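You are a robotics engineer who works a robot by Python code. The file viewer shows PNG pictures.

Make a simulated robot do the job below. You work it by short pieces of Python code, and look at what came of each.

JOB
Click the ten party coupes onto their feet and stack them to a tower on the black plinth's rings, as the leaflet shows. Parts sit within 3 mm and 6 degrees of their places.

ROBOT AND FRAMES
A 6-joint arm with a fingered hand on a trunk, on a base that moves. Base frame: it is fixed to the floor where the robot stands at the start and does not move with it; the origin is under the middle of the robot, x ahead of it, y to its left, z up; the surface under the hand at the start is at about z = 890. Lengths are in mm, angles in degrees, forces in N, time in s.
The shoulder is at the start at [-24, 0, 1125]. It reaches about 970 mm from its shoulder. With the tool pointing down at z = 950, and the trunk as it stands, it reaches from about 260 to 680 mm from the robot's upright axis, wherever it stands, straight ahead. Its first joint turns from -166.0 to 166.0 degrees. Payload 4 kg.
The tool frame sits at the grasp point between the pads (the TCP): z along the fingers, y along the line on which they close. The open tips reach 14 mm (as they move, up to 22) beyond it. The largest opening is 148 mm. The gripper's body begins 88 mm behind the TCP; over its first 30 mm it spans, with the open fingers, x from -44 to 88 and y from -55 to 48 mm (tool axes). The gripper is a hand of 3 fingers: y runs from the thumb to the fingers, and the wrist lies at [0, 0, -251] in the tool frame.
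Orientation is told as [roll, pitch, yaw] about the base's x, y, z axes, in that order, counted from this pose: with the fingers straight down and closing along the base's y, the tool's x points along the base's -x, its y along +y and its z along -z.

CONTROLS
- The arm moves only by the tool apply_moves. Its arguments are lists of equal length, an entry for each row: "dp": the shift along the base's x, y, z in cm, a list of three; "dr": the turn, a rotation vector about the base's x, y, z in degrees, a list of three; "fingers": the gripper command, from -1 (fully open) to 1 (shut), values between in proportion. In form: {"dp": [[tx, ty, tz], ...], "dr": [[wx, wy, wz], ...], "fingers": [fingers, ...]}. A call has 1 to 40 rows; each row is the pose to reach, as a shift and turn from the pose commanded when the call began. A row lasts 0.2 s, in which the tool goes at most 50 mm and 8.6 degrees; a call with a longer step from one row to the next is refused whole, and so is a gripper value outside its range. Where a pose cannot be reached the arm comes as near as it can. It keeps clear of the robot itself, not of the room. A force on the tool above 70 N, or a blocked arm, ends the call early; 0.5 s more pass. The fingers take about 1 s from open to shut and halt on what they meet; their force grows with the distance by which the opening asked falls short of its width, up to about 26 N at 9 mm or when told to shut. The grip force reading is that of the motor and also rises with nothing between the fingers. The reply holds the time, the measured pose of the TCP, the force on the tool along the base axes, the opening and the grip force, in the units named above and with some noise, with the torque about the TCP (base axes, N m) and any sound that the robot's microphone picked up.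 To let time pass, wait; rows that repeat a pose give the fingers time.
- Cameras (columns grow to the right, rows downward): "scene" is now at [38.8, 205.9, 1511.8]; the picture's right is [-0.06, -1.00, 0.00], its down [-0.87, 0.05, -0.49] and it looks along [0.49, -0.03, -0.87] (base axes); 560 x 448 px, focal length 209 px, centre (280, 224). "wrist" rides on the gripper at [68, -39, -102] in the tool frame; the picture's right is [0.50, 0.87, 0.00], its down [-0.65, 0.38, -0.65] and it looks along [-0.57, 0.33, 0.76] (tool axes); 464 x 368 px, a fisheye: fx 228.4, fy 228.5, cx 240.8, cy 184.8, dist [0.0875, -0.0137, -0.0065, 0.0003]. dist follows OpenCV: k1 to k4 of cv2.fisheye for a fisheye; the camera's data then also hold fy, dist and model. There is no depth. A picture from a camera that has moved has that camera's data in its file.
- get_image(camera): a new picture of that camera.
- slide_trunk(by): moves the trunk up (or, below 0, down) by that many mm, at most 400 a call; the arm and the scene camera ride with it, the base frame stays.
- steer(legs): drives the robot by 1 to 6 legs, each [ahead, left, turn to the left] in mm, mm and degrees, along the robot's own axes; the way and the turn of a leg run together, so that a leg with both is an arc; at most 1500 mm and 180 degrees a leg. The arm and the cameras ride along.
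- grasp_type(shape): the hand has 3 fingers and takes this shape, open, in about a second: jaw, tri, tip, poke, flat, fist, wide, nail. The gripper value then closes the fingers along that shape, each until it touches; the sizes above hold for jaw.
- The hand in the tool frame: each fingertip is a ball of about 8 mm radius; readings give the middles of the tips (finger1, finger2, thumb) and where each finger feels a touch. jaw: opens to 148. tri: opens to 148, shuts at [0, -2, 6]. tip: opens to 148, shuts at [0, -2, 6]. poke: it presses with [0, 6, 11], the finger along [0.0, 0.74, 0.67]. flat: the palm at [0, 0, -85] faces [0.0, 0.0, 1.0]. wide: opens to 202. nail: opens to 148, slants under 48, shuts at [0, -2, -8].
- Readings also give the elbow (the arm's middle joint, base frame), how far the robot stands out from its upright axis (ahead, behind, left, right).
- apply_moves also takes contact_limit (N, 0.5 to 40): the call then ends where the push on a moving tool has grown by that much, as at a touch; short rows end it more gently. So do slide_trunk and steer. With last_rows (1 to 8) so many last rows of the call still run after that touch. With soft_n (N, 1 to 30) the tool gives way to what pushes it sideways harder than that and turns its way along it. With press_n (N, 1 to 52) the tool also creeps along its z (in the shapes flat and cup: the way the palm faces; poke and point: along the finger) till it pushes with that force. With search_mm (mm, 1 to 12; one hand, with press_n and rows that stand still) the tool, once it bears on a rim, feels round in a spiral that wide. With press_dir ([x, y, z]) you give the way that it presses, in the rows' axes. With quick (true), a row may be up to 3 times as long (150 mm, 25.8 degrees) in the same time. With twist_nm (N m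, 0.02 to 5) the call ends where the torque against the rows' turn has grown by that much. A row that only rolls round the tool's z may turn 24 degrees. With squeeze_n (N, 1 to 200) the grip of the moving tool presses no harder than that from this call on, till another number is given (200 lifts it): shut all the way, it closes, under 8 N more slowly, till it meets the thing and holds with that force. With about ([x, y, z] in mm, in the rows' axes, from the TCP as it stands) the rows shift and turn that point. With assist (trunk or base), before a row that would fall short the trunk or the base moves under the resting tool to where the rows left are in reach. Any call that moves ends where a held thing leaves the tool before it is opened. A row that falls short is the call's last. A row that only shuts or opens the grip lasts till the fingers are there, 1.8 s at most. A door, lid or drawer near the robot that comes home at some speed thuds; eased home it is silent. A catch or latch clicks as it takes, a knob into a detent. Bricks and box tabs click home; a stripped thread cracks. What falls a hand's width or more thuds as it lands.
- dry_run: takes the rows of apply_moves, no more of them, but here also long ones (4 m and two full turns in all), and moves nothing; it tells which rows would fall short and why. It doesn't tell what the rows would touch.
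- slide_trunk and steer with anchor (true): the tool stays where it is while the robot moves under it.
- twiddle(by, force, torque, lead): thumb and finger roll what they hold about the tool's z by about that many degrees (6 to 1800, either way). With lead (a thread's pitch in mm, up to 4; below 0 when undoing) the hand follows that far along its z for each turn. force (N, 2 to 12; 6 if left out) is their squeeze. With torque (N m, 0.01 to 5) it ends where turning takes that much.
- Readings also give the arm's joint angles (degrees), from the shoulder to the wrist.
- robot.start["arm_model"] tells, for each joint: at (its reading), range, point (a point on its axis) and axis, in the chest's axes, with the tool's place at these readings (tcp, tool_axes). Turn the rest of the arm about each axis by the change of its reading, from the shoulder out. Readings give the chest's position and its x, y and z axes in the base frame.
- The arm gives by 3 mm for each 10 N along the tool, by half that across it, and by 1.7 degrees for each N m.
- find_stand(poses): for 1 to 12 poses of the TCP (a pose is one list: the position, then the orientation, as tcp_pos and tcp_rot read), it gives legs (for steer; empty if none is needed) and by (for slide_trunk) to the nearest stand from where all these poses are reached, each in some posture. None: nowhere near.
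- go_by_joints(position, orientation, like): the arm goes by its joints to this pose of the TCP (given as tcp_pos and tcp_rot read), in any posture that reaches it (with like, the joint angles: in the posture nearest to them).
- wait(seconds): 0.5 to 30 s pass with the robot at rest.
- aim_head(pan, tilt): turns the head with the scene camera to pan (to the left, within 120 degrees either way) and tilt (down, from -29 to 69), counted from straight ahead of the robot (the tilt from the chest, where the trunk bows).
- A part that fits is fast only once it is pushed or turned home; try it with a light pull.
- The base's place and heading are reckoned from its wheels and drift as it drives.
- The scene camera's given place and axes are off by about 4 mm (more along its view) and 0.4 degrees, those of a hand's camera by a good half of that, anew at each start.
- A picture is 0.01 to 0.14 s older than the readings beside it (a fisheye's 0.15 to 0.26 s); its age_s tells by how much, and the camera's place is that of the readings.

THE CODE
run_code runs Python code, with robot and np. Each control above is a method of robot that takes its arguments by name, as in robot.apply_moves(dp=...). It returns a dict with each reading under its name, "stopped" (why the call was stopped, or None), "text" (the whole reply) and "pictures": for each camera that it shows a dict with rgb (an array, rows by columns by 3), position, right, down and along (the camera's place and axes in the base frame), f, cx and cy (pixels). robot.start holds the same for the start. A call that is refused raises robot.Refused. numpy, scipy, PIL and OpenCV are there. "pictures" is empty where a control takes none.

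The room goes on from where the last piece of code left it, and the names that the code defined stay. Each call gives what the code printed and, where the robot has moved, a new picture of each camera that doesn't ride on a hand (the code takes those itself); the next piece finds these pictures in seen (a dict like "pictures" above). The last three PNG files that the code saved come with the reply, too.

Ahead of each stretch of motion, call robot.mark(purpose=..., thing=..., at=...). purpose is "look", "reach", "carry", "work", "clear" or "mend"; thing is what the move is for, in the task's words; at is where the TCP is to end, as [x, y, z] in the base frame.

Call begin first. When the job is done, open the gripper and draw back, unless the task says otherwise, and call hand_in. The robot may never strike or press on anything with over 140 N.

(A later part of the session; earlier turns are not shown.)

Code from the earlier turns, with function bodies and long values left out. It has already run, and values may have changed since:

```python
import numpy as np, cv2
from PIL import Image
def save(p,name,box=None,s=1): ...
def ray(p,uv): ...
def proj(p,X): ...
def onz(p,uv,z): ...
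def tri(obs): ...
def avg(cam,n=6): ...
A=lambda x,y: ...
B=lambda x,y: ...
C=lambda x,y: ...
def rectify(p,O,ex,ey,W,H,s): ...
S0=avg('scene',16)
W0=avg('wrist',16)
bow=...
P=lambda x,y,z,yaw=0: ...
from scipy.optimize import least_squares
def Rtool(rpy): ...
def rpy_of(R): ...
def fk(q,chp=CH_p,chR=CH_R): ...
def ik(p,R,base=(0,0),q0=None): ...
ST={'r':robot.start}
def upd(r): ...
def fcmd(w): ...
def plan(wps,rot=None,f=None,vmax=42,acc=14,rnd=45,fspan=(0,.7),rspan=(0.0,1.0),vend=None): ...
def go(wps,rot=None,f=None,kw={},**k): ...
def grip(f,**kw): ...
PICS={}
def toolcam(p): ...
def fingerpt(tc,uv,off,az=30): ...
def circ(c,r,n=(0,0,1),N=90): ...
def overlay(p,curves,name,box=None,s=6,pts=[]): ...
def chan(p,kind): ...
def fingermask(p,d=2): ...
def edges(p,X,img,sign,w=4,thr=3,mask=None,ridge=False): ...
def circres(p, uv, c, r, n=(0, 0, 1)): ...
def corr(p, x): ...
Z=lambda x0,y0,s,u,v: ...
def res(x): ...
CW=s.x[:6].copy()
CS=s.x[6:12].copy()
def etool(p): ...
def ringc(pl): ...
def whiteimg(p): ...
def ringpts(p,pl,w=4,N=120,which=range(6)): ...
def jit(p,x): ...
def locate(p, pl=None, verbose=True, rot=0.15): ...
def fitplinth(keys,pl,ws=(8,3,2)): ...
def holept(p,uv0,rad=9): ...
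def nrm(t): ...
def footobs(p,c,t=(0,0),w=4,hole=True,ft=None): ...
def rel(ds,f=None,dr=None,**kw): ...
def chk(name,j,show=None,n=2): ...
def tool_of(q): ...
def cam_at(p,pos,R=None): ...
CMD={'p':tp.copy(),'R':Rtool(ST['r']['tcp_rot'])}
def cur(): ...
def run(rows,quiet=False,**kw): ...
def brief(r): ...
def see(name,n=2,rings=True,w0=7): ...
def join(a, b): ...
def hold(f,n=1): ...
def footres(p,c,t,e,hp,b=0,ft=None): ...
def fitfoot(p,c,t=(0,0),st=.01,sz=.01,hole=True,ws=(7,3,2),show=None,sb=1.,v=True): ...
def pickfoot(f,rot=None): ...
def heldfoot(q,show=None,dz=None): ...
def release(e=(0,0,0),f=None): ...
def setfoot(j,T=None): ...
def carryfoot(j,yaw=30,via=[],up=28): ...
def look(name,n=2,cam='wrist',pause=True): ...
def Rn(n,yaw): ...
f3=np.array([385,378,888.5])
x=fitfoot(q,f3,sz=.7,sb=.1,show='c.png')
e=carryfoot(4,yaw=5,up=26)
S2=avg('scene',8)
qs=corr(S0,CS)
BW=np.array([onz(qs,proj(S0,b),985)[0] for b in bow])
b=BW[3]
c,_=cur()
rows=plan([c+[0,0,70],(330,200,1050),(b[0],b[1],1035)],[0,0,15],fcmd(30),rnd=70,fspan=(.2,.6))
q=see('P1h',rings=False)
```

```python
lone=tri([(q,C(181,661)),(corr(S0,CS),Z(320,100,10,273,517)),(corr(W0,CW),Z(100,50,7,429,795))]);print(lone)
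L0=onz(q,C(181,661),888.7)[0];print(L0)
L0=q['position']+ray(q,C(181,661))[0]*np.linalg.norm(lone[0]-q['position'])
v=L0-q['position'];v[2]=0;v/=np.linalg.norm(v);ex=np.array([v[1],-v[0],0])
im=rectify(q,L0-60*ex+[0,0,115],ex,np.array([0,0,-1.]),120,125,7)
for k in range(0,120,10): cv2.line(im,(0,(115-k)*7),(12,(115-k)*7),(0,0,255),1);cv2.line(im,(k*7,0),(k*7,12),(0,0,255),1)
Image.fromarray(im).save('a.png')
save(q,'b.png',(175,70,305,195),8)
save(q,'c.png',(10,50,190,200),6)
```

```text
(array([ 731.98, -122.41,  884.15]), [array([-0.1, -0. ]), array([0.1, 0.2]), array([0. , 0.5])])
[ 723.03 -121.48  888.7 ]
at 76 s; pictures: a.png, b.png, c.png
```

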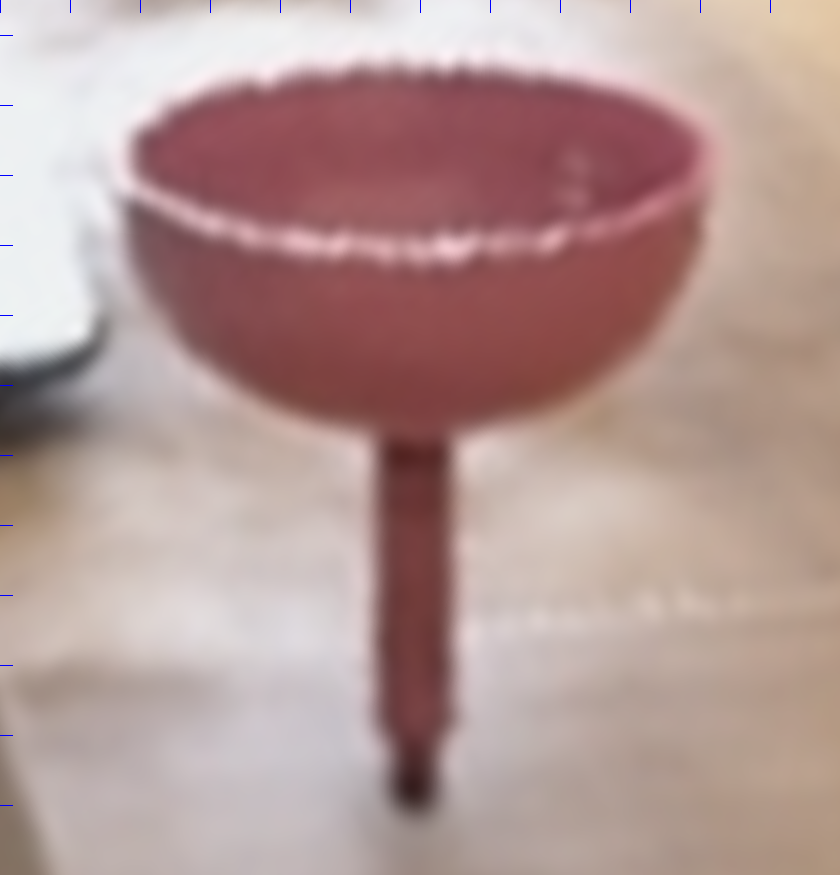

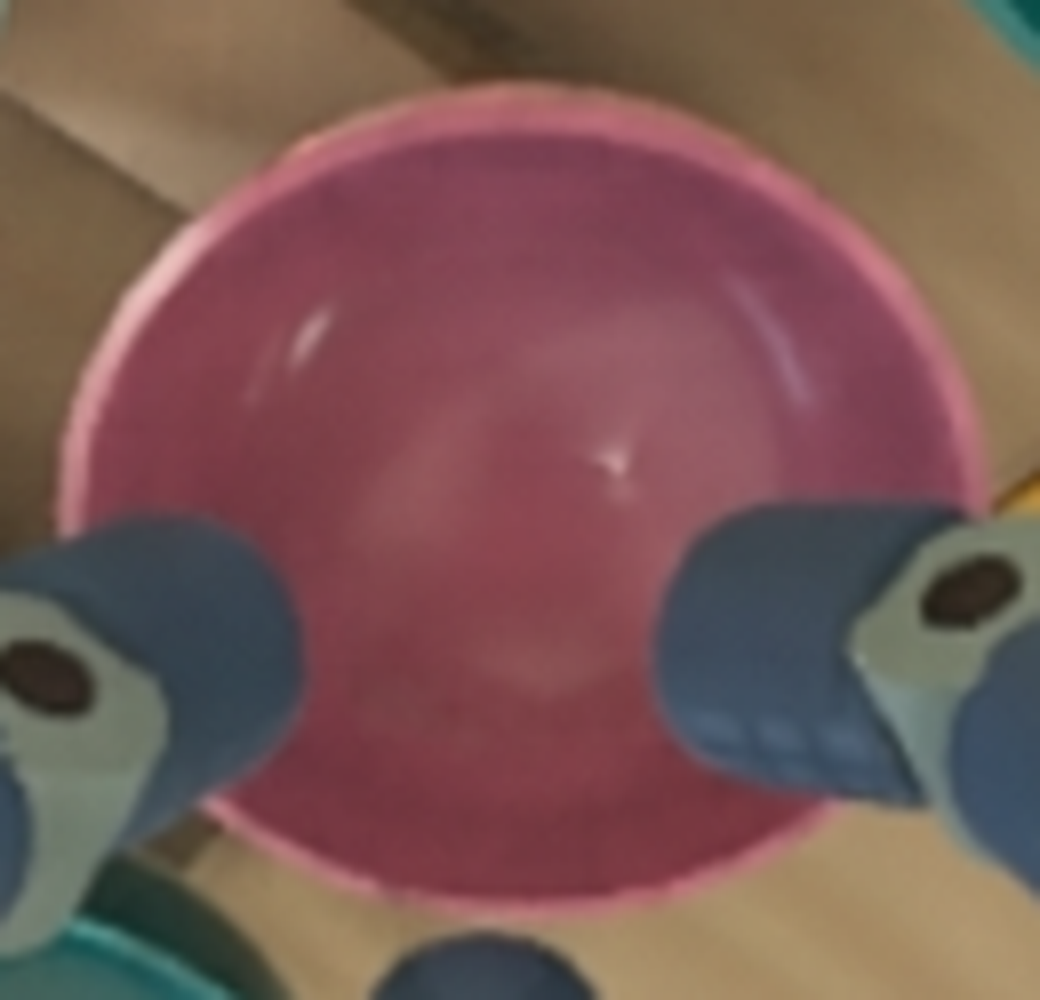

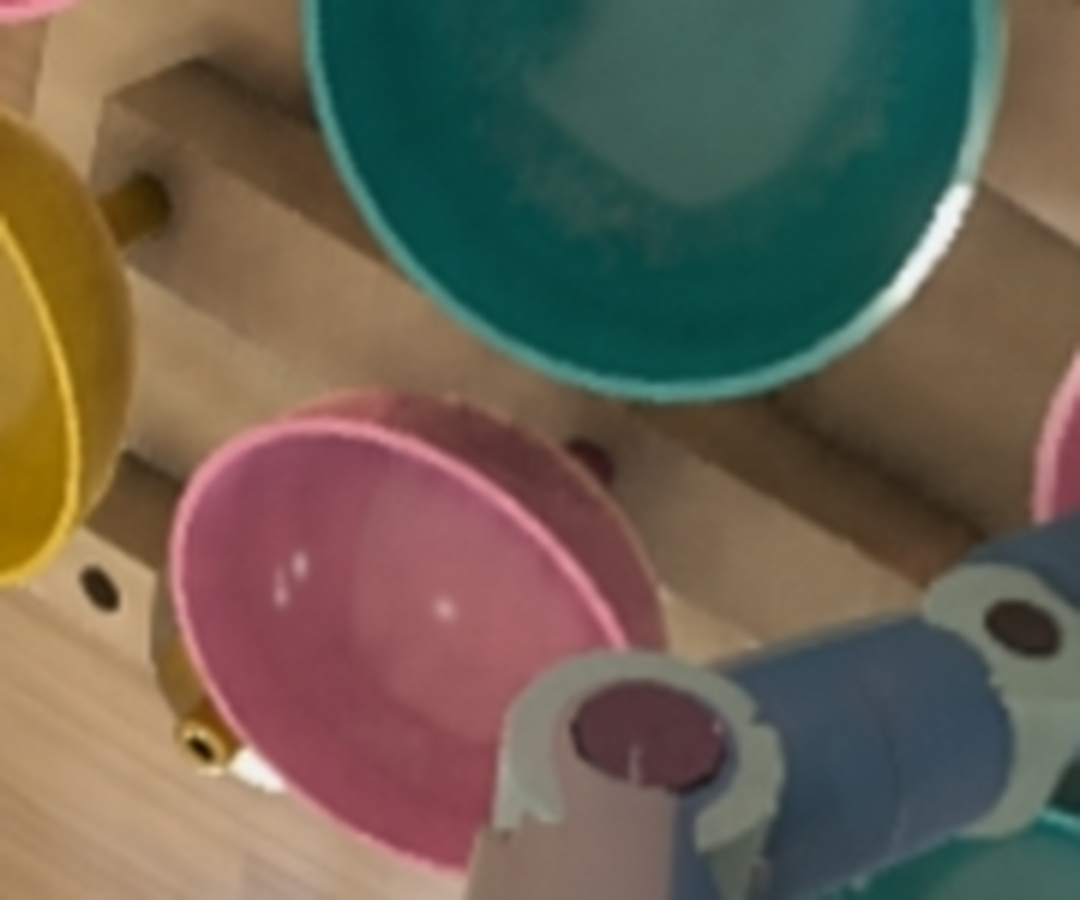

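```python
RIN=40.3
def rimobs(p,c,t,w,r=None,N=160,thr=5):
    r=RIN if r is None else r
    I=p['rgb'].astype(float);img=I.mean(2)
    R_,G_,B_=I[...,0],I[...,1],I[...,2]
    fm=((B_>R_*1.15)&(B_>G_*1.08))|((G_>R_*1.0)&(G_>B_*1.06)&(G_<R_*1.25)&(G_>60))
    fm=cv2.morphologyEx(fm.astype(np.uint8),cv2.MORPH_OPEN,np.ones((3,3),np.uint8))
    fm=cv2.dilate(fm,np.ones((7,7),np.uint8))>0
    fm|=cv2.dilate((I.min(2)>190).astype(np.uint8),np.ones((3,3),np.uint8))>0 if ST.get('nospec',True) else False
    fm[312:]=True
    e,ids=edges(p,circ(c,r,nrm(t),N),img,1,w=w,mask=fm,thr=thr);return e
def fitrim(p,c,t=(0,0),st=3,sz=20,ws=(8,3,1.6,1.6),show=None,r=None,v=True):
    r=RIN if r is None else r
    x=np.r_[c,t].astype(float);z0=c[2];t0=np.array(t,float)
    for k,w in enumerate(ws):
        e=rimobs(p,x[:3],x[3:],w,r)
        if len(e)<12: print('few points');return None
        s_=st if k else min(st,.3)
        s=least_squares(lambda x:np.r_[circres(p,e,x[:3],r,nrm(x[3:]))/(.25 if k else 1),(x[3:]-t0)/s_,(x[2]-z0)/sz],x,loss='cauchy' if k else 'soft_l1');x=s.x
    if v: print('rim',x,'n',len(e),'mad %.2f'%(np.median(abs(s.fun))*.25))
    if show:
        X=circ(x[:3],r,nrm(x[3:]));u=proj(p,X);lo_=u.min(0)-10;hi_=u.max(0)+10
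        overlay(p,[X],show,(max(lo_[0],0),max(lo_[1],0),min(hi_[0],464),min(hi_[1],368)),900/(hi_-lo_).max(),pts=e)
    return x
for j in [3,4,1,6,0]:
    x=fitrim(q,BW[j],show='a.png' if j==3 else ('b.png' if j==4 else None))
qw=corr(W0,CW)
for j in [0,1,2]: fitrim(qw,BW[j],st=.01,ws=(4,2,1.5))
```

```text
rim [298.4  -19.68 990.87   0.41  -0.05] n 113 mad 0.10
rim [ 310.34 -123.3   990.71    0.09   -0.09] n 115 mad 0.09
rim [ 414.21 -111.26  990.37    0.38   -0.47] n 111 mad 0.09
rim [194.64 -31.61 991.4    0.29  -0.26] n 83 mad 0.10
rim [398.    -8.7  992.85  -0.88   0.04] n 84 mad 0.10
rim [404.02  -8.33 993.79   0.     0.  ] n 160 mad 0.10
rim [ 416.85 -112.02  989.11    0.      0.  ] n 160 mad 0.10
rim [ 428.97 -216.4   990.23   -0.     -0.  ] n 96 mad 0.10
at 76 s; pictures: a.png, b.png
```

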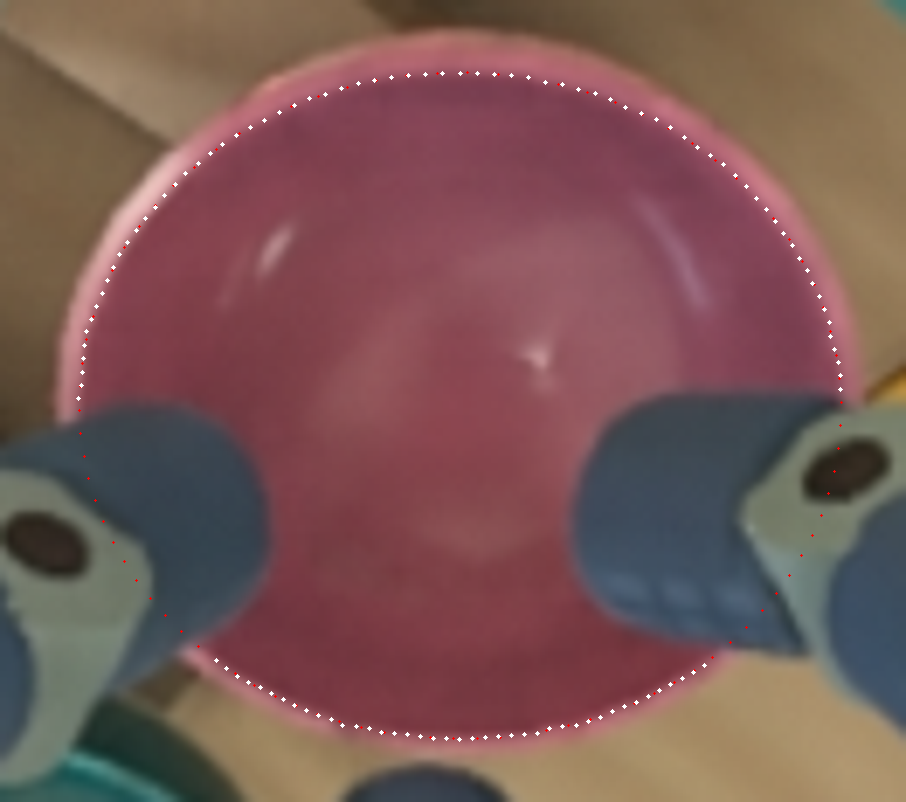

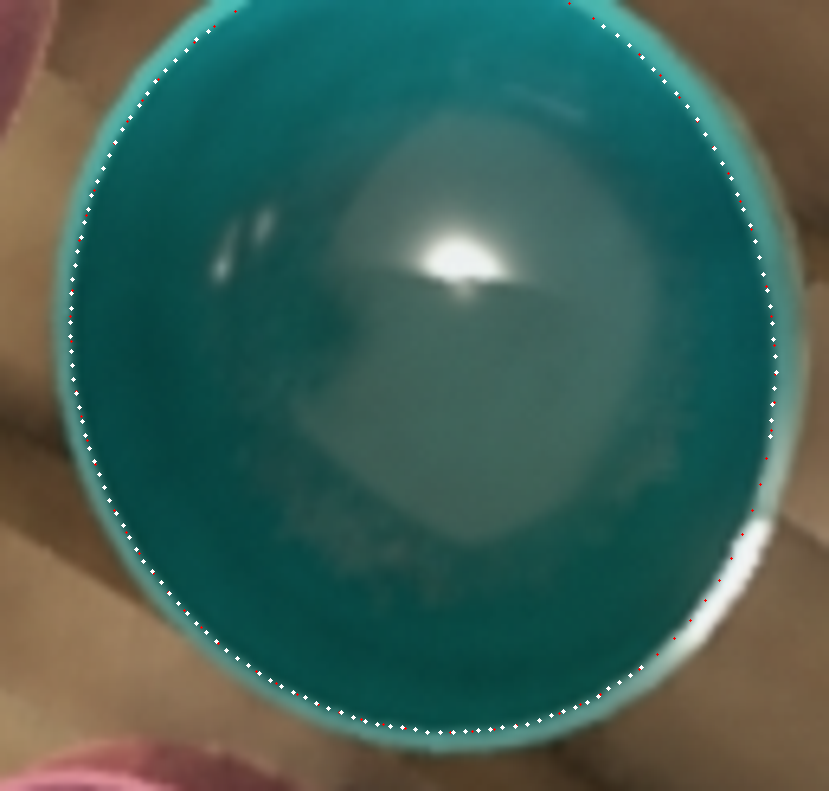

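```python
xb=fitrim(q,BW[3]);t=xb[:3]+[0,0,0.7]
robot.mark(purpose='reach',thing='pink coupe bowl',at=t.tolist())
go([t+[0,0,20],t],[0,0,15],fcmd(36),vmax=22,acc=11,rnd=12)
run(hold(fcmd(50)))
q=see('P1d',rings=False);x0=fitrim(q,xb[:3],show='a.png');save(q,'b.png',None,3)
print(ST['r']['text'])
```

```text
rim [298.4  -19.68 990.87   0.41  -0.05] n 113 mad 0.10
t 76.6  cmd [298.4  -19.68 991.57] tcp [296.9, -26.4, 995.6] [-0.2, -0.2, 15.3] F [0.7, 0.2, 3.6] w 35.2 g 0.1 tips [[22.0, 12.8, 6.3], [-21.6, 13.1, 5.8], [0.1, -24.8, 5.8]] touch [[34.3, 18.9, 2.1], [-34.9, 21.3, 2.4], [-0.3, -36.2, 1.6]]
t 77.7  cmd [298.4  -19.68 991.57] tcp [297.5, -25.3, 995.8] [0.0, -0.3, 15.3] F [-0.29, 0.78, 6.96] w 49.9 g 0.1 tips [[25.3, 14.2, 4.6], [-25.3, 14.7, 4.8], [0.2, -30.0, 4.5]] touch [[33.6, 18.4, 4.0], [-33.9, 18.3, 3.7], [-3.7, -36.8, 7.4]]
rim [298.1  -20.41 985.55  -0.7    0.1 ] n 94 mad 0.10
time_s: 78.2
tcp_pos: [298.4, -25.6, 997.6]
tcp_rot: [0.0, -0.3, 15.3]
contact_force: [0.0, 2.3, 13.9]
mean force: [0.31, 1.44, 11.23]
wrist_torque: [0.17, 0.06, -0.02]
grip_width: 46.3
gripper_force: 0.0
shape: jaw
fingertips: [[25.3, 15.1, 4.3], [-26.4, 14.1, 4.8], [-0.8, -30.3, 4.9]]
touch: [[33.9, 19.1, 6.4], [-33.7, 20.9, 4.4], [-4.6, -37.2, 7.9]]
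joint angles: [29.3, 7.2, 0.0, 124.3, 5.9, 41.9, -139.0]
elbow: [80.1, 115.1, 1477.9]
trunk travel left (down, up): [-275.0, 42.0]
robot x, y, heading: [-21.6, 153.9, -0.2]
stands out: [376.0, 278.0, 339.0, 260.0]
chest position: [-74.5, 155.4, 1129.5]
chest axes: [[0.9913, -0.0038, -0.1317], [0.0038, 1.0, -0.0004], [0.1317, -0.0001, 0.9913]]
head pan, tilt: [-3.6, 60.6]
at 79 s; pictures: scene, a.png, b.png
```

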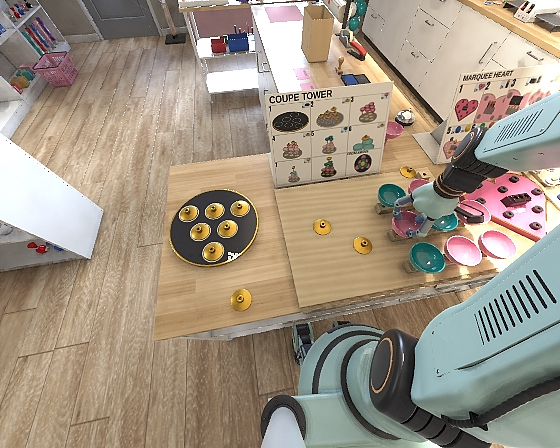

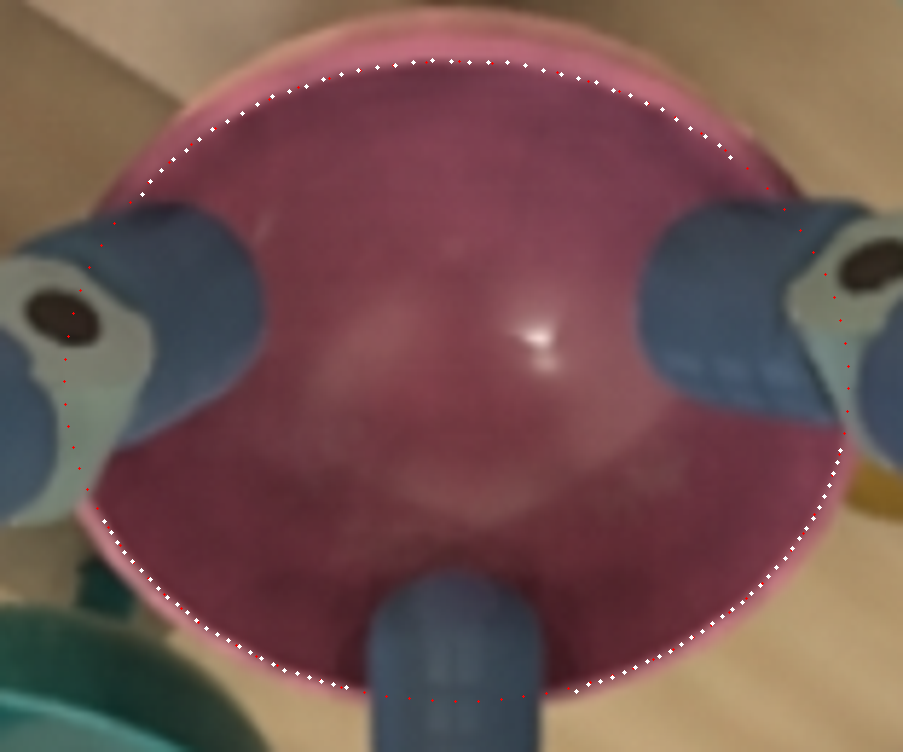

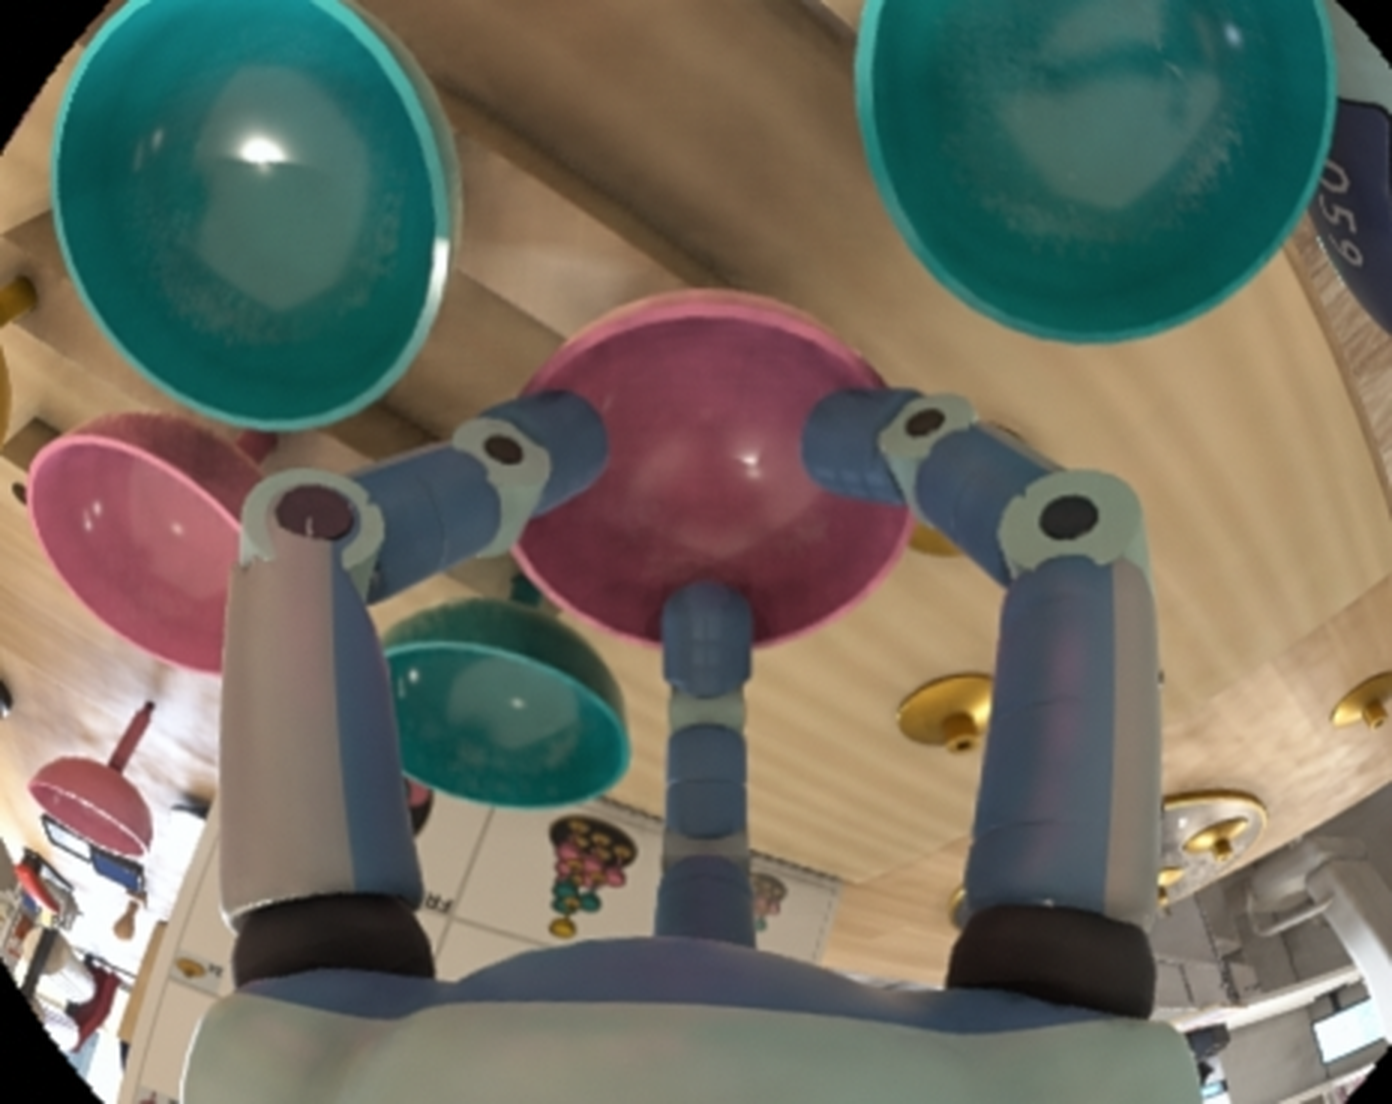

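```python
robot.mark(purpose='carry',thing='pink coupe bowl',at=[435,658,1000])
rel([[0,0,3],[0,0,7],[0,0,11],[0,0,14],[0,0,15]])
q=see('P1l',rings=False);x1=fitrim(q,x0[:3]+[0,0,5],show='a.png',ws=(12,5,2,1.6));print(CMD['R'].T@(x1[:3]-CMD['p']))
print(ST['r']['text'])
```

```text
t 80.6  cmd [ 298.4   -19.68 1006.57] tcp [297.2, -26.5, 1007.7] [-0.2, -0.1, 15.3] F [-1.2, 0.0, 0.4] w 64.2 g 0.1 tips [[37.0, 21.4, 5.6], [-33.7, 20.1, 5.9], [-0.1, -40.4, 5.8]] touch None
rim [302.42 -16.27 990.16   2.87   3.22] n 102 mad 0.10
[-4.77  2.25 16.41]
time_s: 81.2
tcp_pos: [296.6, -25.8, 1008.2]
tcp_rot: [-0.3, -0.2, 15.4]
contact_force: [-3.5, -3.1, 0.7]
mean force: [-1.76, -0.85, 0.61]
wrist_torque: [-0.14, -0.02, 0.08]
grip_width: 52.5
gripper_force: 11.4
shape: jaw
fingertips: [[31.3, 21.8, 5.5], [-16.4, 9.1, 1.5], [0.0, -34.8, 5.7]]
touch: [[30.0, 23.3, 15.3], -, [1.9, -37.6, 14.3]]
joint angles: [29.2, 5.9, 0.0, 123.9, 5.2, 43.5, -138.4]
elbow: [71.0, 117.1, 1483.0]
trunk travel left (down, up): [-275.0, 42.0]
robot x, y, heading: [-21.7, 153.9, -0.2]
stands out: [375.0, 278.0, 338.0, 260.0]
chest position: [-74.6, 153.5, 1129.1]
chest axes: [[0.9913, -0.0039, -0.1317], [0.004, 1.0, 0.0003], [0.1317, -0.0008, 0.9913]]
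head pan, tilt: [-3.6, 60.6]
at 81 s; pictures: scene, a.png
```

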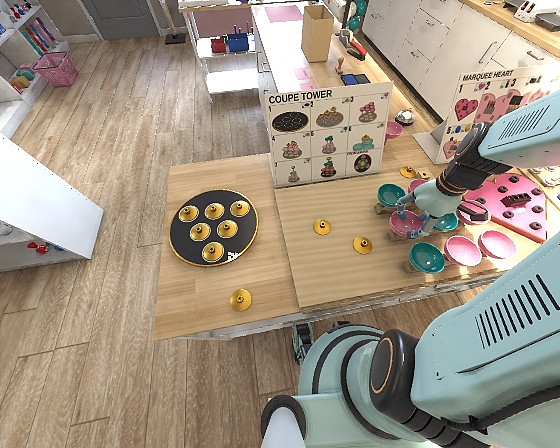

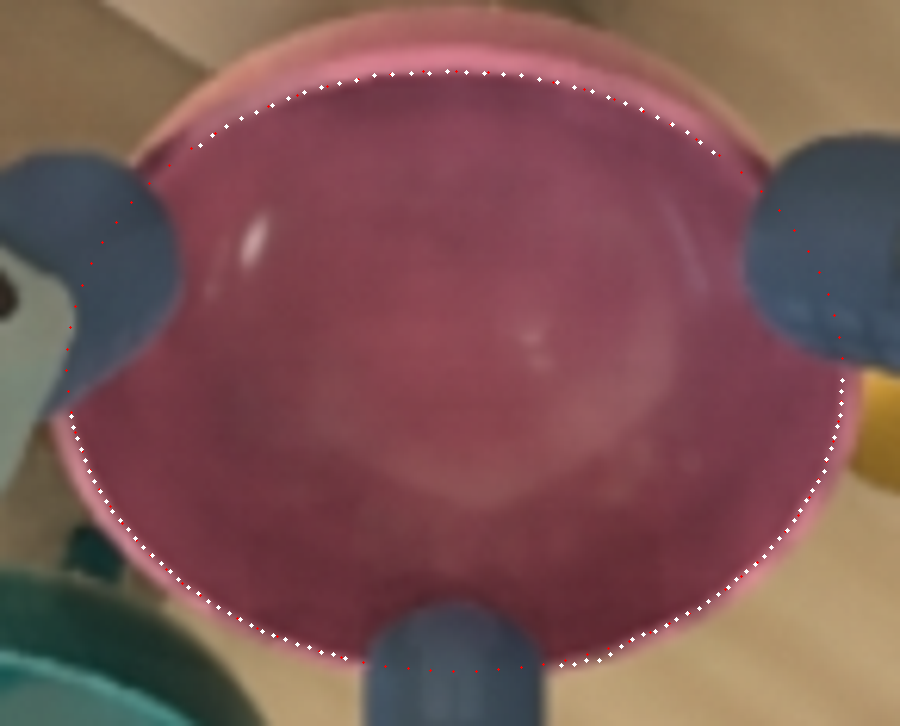

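```python
robot.mark(purpose='mend',thing='pink coupe bowl',at=(CMD['p']+[0,0,22]).tolist())
rel([[0,0,6],[0,0,15],[0,0,22]],f=[fcmd(56),fcmd(70),fcmd(90)])
BWc=BW.copy();BWc[:,2]=990.7
for j in range(9): BWc[j]=onz(qs,proj(S0,bow[j]),990.7)[0]
BWc[:,:2]+=np.array([298.4,-19.7])-BWc[3,:2];print(BWc)
present=set(range(9))
def tipsxy(c,yaw,d,ro):
    g=np.radians(90+yaw);t=np.array(c[:2])-d*np.array([np.cos(g),np.sin(g)])
    return t,np.array([t+ro*np.array([np.cos(a),np.sin(a)]) for a in np.radians(np.array([30,150,270])+yaw)])
def clear(j,yaw,d,ro,pres=None):
    pres=present if pres is None else pres
    _,T=tipsxy(BWc[j],yaw,d,ro);o=[k for k in pres if k!=j]
    return min(np.linalg.norm(T-BWc[k,:2],axis=1).min() for k in o)-42.5 if o else 99
for yaw in range(-130,100,10): print(yaw,[round(clear(3,yaw,d,63),1) for d in (0,8,12)])
q=see('P1m',rings=False);x1=fitrim(q,BWc[3],show='a.png')
```

```text
t 82.3  cmd [ 298.4   -19.68 1028.57] tcp [296.9, -25.9, 1029.5] [-0.2, -0.3, 15.3] F [-0.8, 0.7, -0.5] w 88.6 g 0.2 tips [[45.4, 25.4, 5.9], [-45.2, 25.4, 5.8], [-0.5, -53.3, 6.2]] touch None
[[ 402.02   -8.04  990.7 ]
 [ 414.01 -111.34  990.7 ]
 [ 426.58 -214.47  990.7 ]
 [ 298.4   -19.7   990.7 ]
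 [ 311.07 -123.57  990.7 ]
 [ 323.73 -226.67  990.7 ]
 [ 195.42  -31.96  990.7 ]
 [ 207.58 -136.39  990.7 ]
 [ 219.13 -238.85  990.7 ]]
-130 [np.float64(3.0), np.float64(10.2), np.float64(13.9)]
-120 [np.float64(0.3), np.float64(6.5), np.float64(9.7)]
-110 [np.float64(-0.6), np.float64(3.0), np.float64(5.2)]
-100 [np.float64(3.0), np.float64(-1.3), np.float64(-3.9)]
-90 [np.float64(-0.7), np.float64(-8.3), np.float64(-12.0)]
-80 [np.float64(-1.5), np.float64(-9.4), np.float64(-13.4)]
-70 [np.float64(2.3), np.float64(-4.3), np.float64(-7.3)]
-60 [np.float64(9.6), np.float64(5.1), np.float64(3.1)]
-50 [np.float64(13.0), np.float64(16.5), np.float64(15.5)]
-40 [np.float64(4.8), np.float64(12.3), np.float64(16.2)]
-30 [np.float64(-0.2), np.float64(5.8), np.float64(9.1)]
-20 [np.float64(-0.9), np.float64(2.6), np.float64(4.7)]
-10 [np.float64(3.0), np.float64(-0.3), np.float64(-3.0)]
0 [np.float64(0.3), np.float64(-7.3), np.float64(-11.0)]
10 [np.float64(-0.6), np.float64(-8.6), np.float64(-12.5)]
20 [np.float64(3.0), np.float64(-3.6), np.float64(-6.7)]
30 [np.float64(-0.7), np.float64(1.8), np.float64(3.5)]
40 [np.float64(-1.5), np.float64(3.8), np.float64(6.8)]
50 [np.float64(2.3), np.float64(9.5), np.float64(13.1)]
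60 [np.float64(9.6), np.float64(17.5), np.float64(20.0)]
70 [np.float64(13.0), np.float64(9.0), np.float64(7.4)]
80 [np.float64(4.8), np.float64(-1.1), np.float64(-3.8)]
90 [np.float64(-0.2), np.float64(-7.9), np.float64(-11.6)]
rim [298.87 -19.92 990.26   0.22  -0.04] n 152 mad 0.10
at 83 s; pictures: scene, a.png
```

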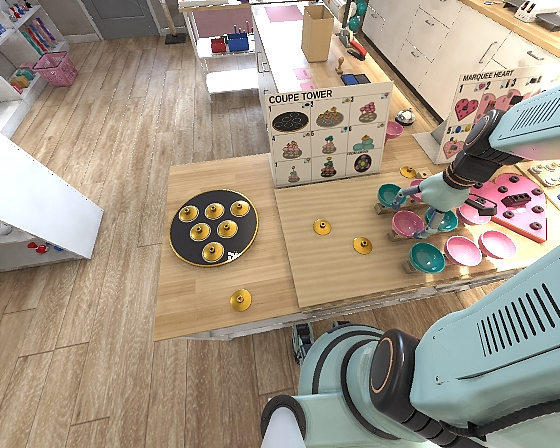

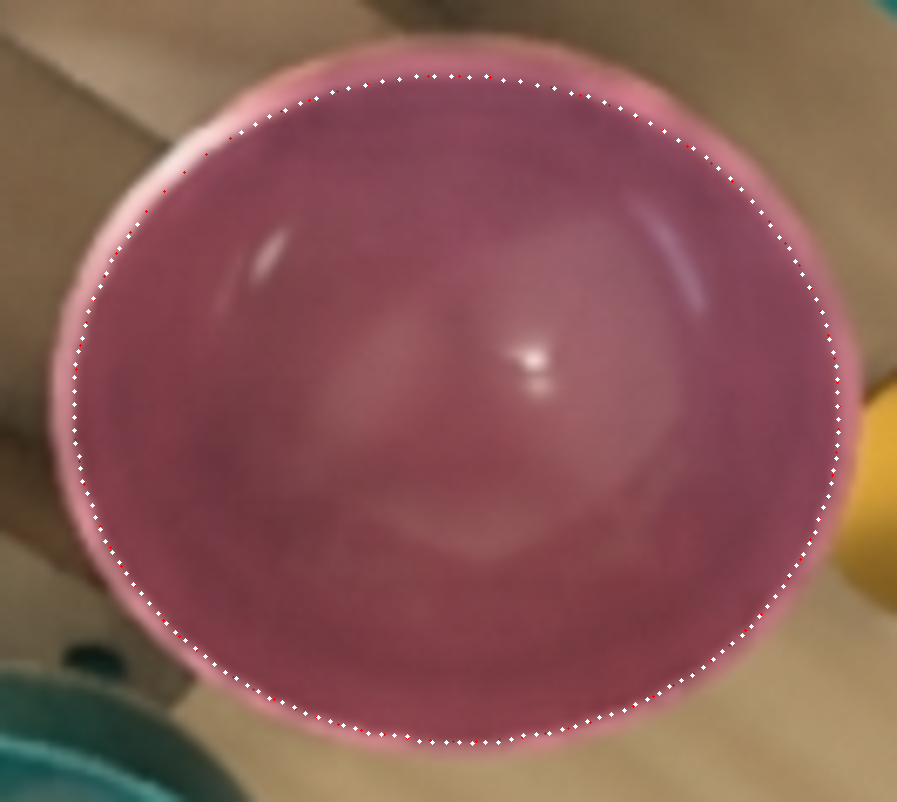

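```python
def bowlpose(c,yaw,d,dz=.8): 
    t,_=tipsxy(c,yaw,d,60);return np.r_[t,c[2]+dz]
xb=x1.copy();xb[2]=990.6
t=bowlpose(xb,58,11);robot.mark(purpose='reach',thing='pink coupe bowl',at=t.tolist())
go([t+[0,0,26],t],[0,0,58],fcmd(108),vmax=20,acc=10,rnd=6,rspan=(0,.4),fspan=(0,.3),kw=dict(contact_limit=4) if False else {})
q=see('P1d',rings=False);x0=fitrim(q,xb[:3]);save(q,'a.png',None,2.5);print('in tool',CMD['R'].T@(x0[:3]-CMD['p']))
if ST['r'].get('touch') is None:
    grip(1,squeeze_n=6)
    q=see('P1g',rings=False);x1=fitrim(q,x0[:3]);save(q,'b.png',None,2.5);print('in tool',CMD['R'].T@(x1[:3]-CMD['p']));brief(ST['r'])
```

```text
t 84.4  cmd [308.2  -25.75 991.4 ] tcp [306.5, -28.3, 1020.4] [0.0, 0.6, 51.2] F [0.1, -0.4, -0.4] w 105.3 g 0.0 tips [[52.5, 30.8, 6.2], [-54.7, 31.1, 5.7], [-0.4, -61.8, 6.0]] touch None
   !! out of reach, approached as far as the arm can: row 6 (row 6: joint 6 at its end (1 is at the shoulder); short by 2.0 mm and 4.0 degrees)
rim [299.04 -20.03 967.25   1.16  15.86] n 47 mad 0.44
in tool [ 0.01 10.79 24.15]
t 90.4  cmd [308.2  -25.75 991.4 ] tcp [306.4, -28.4, 1020.5] [-0.1, 0.6, 51.0] F [0.09, -0.01, 0.0] w 25.8 g 0.0 tips [[6.7, 1.7, 7.0], [-5.3, 2.6, 7.7], [0.2, -37.1, 5.8]] touch None
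rim [300.14 -22.73 963.34  -0.16  -0.36] n 101 mad 0.10
in tool [ 1.71  8.43 28.06]
t 91.1  cmd [308.2  -25.75 991.4 ] tcp [306.4, -28.4, 1020.5] [-0.1, 0.6, 51.0] F [-0.13, 0.07, -0.25] w 15.1 g 0.0 tips [[6.7, 1.7, 7.0], [-5.3, 2.6, 7.7], [0.4, -26.8, 5.1]] touch None
at 92 s; pictures: scene, a.png, b.png
```

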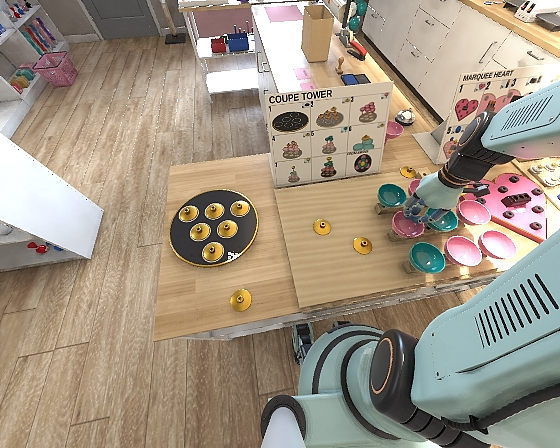

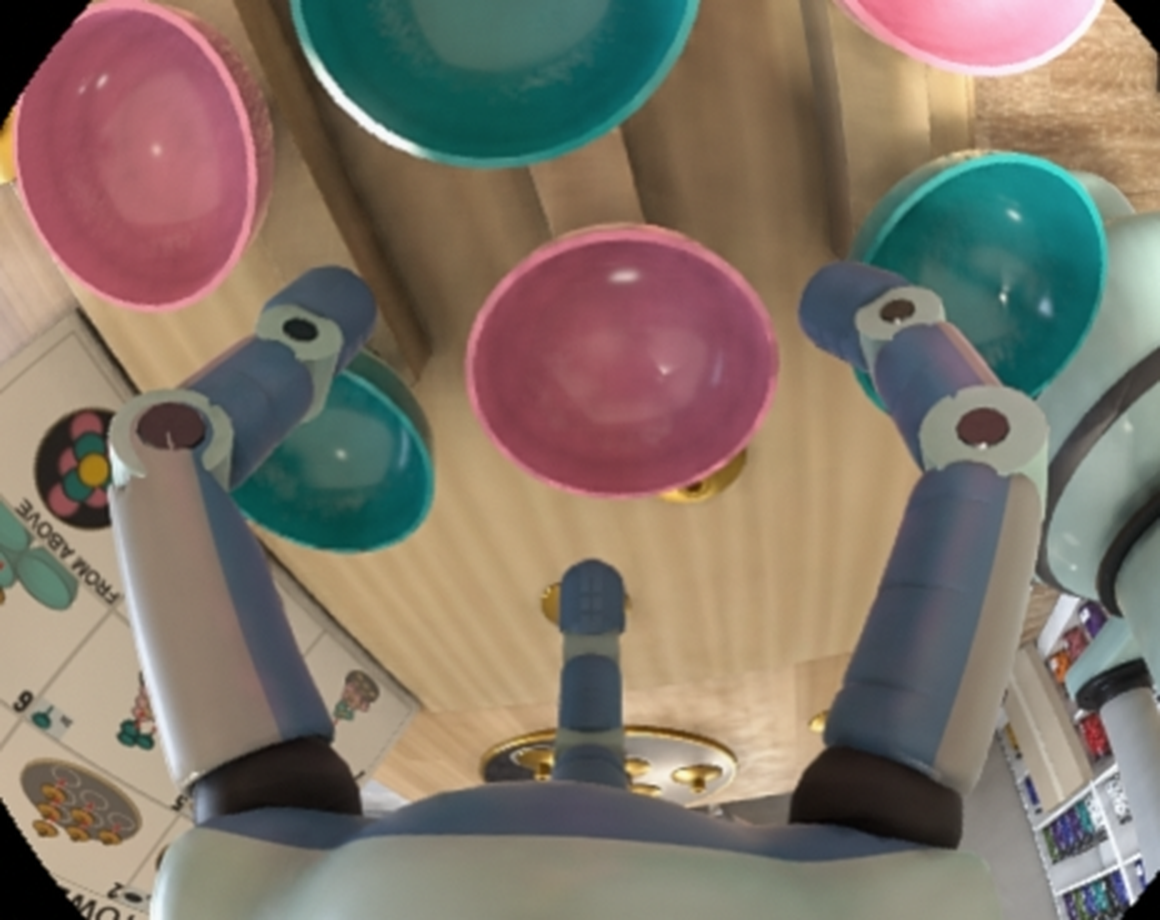

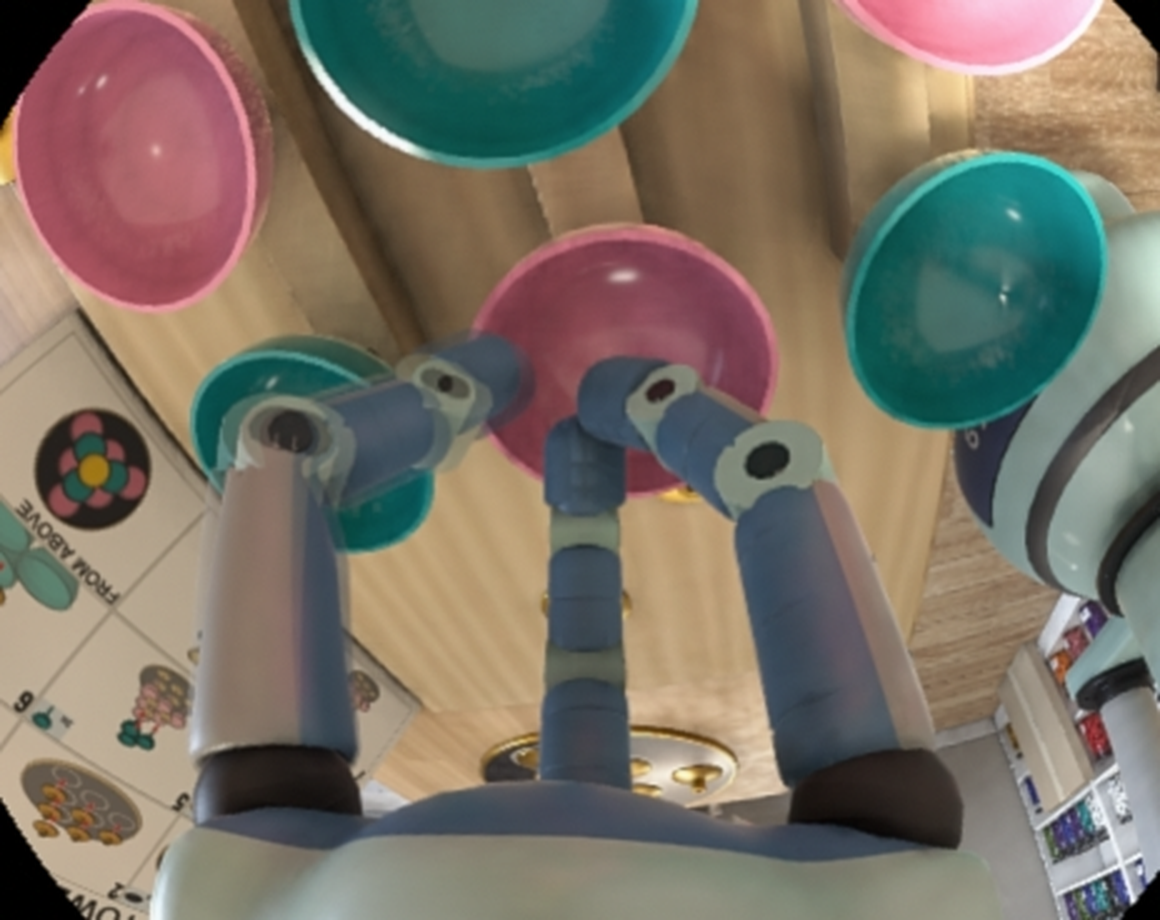

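```python
CMD['p']+=np.array([298.87,-19.92,990.6])-x1[:3];CMD['R']=Rtool(ST['r']['tcp_rot']);print(CMD)
_run=run
def run(rows,quiet=False,**kw):
    if np.abs(rows['dp']).max()>0 or np.abs(rows['dr']).max()>0:
        t=robot.dry_run(**rows)['text']
        if not t.startswith('every row'): raise Exception(t)
    r=_run(rows,quiet,**kw)
    if 'out of reach' in r['text']: raise Exception(r['text'])
    return r
t=bowlpose(xb,-43,11);robot.mark(purpose='mend',thing='pink coupe bowl',at=t.tolist())
go([t+[0,0,24]],[0,0,-43],fcmd(108),kw=dict(squeeze_n=200))
q=see('P1h2',rings=False);x0=fitrim(q,xb[:3]);print('in tool',CMD['R'].T@(x0[:3]-CMD['p']))
t=bowlpose(x0,-43,11)
robot.mark(purpose='reach',thing='pink coupe bowl',at=t.tolist())
go([t+[0,0,12],t],[0,0,-43],vmax=15,acc=9,rnd=6)
q=see('P1d',rings=False);x0=fitrim(q,x0[:3]);save(q,'a.png',None,2.5);print('in tool',CMD['R'].T@(x0[:3]-CMD['p']))
```

```text
{'p': array([ 306.93,  -22.94, 1018.66]), 'R': array([[-0.63, -0.78, -0.01],
       [-0.78,  0.63, -0.01],
       [ 0.01, -0.  , -1.  ]])}
t 95.1  cmd [ 291.37  -27.96 1015.4 ] tcp [291.8, -35.7, 1017.6] [-0.1, 0.2, -43.3] F [0.6, -0.8, -0.2] w 106.2 g 0.1 tips [[53.0, 31.1, 6.4], [-53.2, 31.4, 6.6], [0.1, -62.1, 5.9]] touch None
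rim [297.18 -18.93 990.3    0.28  -0.03] n 159 mad 0.10
in tool [ 1.91 10.57 25.1 ]
t 96.7  cmd [289.67 -26.97 991.1 ] tcp [289.7, -34.1, 991.9] [-0.1, 0.2, -43.3] F [0.0, 0.2, -0.2] w 106.2 g 0.0 tips [[53.0, 31.1, 6.4], [-53.2, 31.4, 6.6], [0.1, -62.1, 5.9]] touch None
rim [297.6  -18.8  990.35   0.13  -0.09] n 160 mad 0.10
in tool [-0.22 11.38  0.75]
at 97 s; pictures: scene, a.png
```

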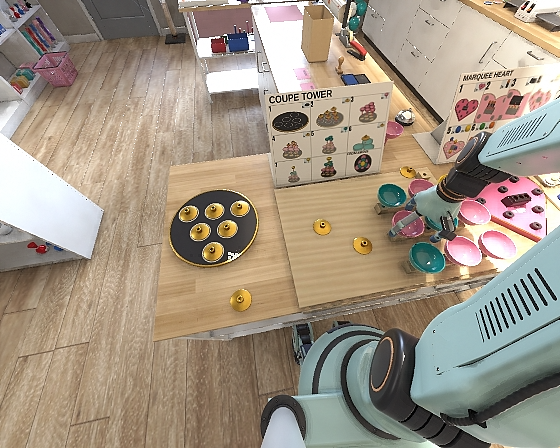

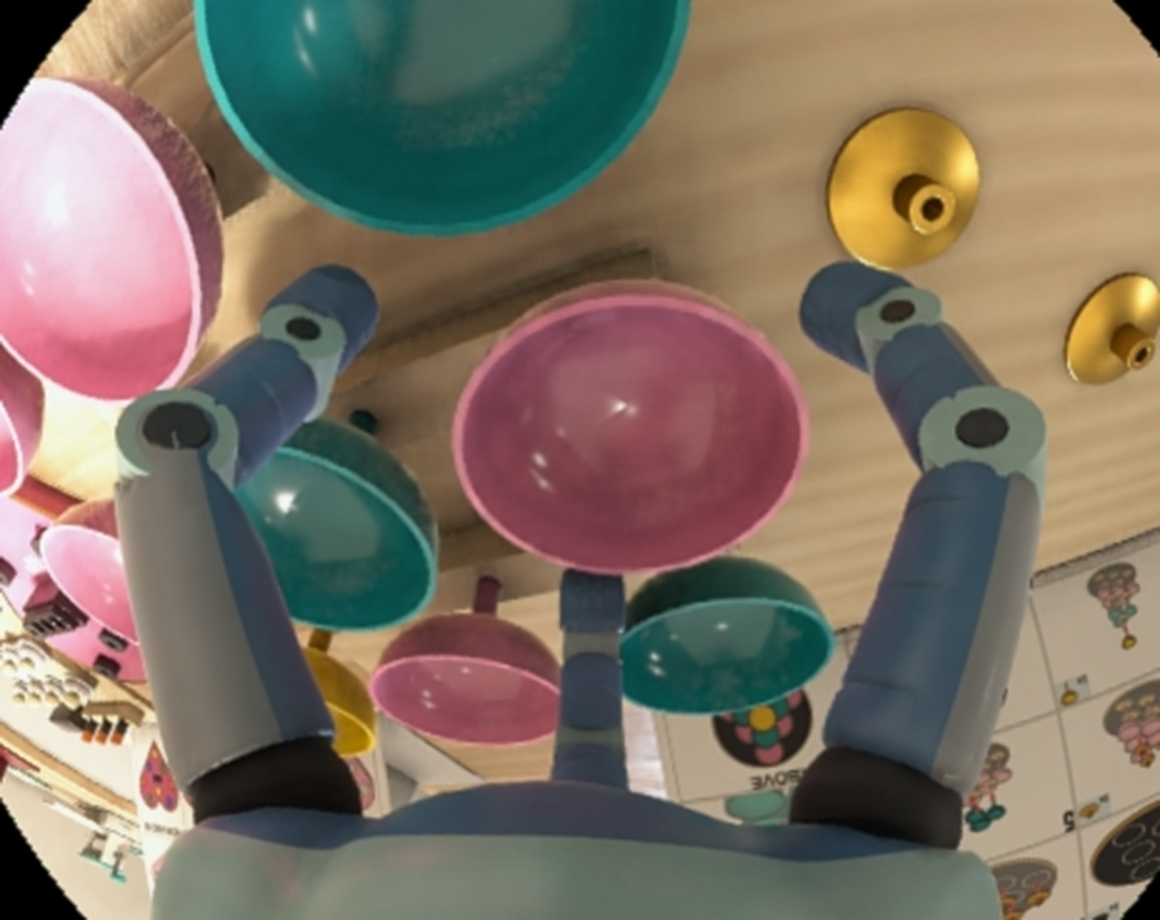

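```python
r=grip(1,squeeze_n=7)
q=see('P1g',rings=False);x1=fitrim(q,x0[:3]);save(q,'b.png',None,2.5);print('in tool',CMD['R'].T@(x1[:3]-CMD['p']));brief(ST['r'])
```

```text
t 99.9  cmd [289.67 -26.97 991.1 ] tcp [289.8, -34.1, 992.1] [-0.2, 0.2, -43.3] F [-0.09, -0.03, -0.04] w 72.8 g 7.1 tips [[44.4, 26.8, 6.7], [-46.8, 27.2, 6.3], [0.8, -35.1, 5.3]] touch [[39.5, 25.2, 6.2], [-41.6, 24.3, 6.0], [-1.2, -28.9, 5.0]]
rim [298.76 -18.23 990.73   1.07   0.58] n 156 mad 0.10
in tool [-0.68 12.59  0.37]
t 100.4  cmd [289.67 -26.97 991.1 ] tcp [289.8, -34.1, 992.0] [-0.1, 0.2, -43.3] F [-0.22, 0.06, -0.09] w 72.9 g 6.8 tips [[44.4, 26.8, 6.7], [-46.8, 27.2, 6.3], [0.1, -35.1, 4.9]] touch [[38.2, 25.1, 6.6], [-41.6, 24.7, 6.0], [-1.3, -29.0, 6.1]]
at 100 s; pictures: scene, b.png
```

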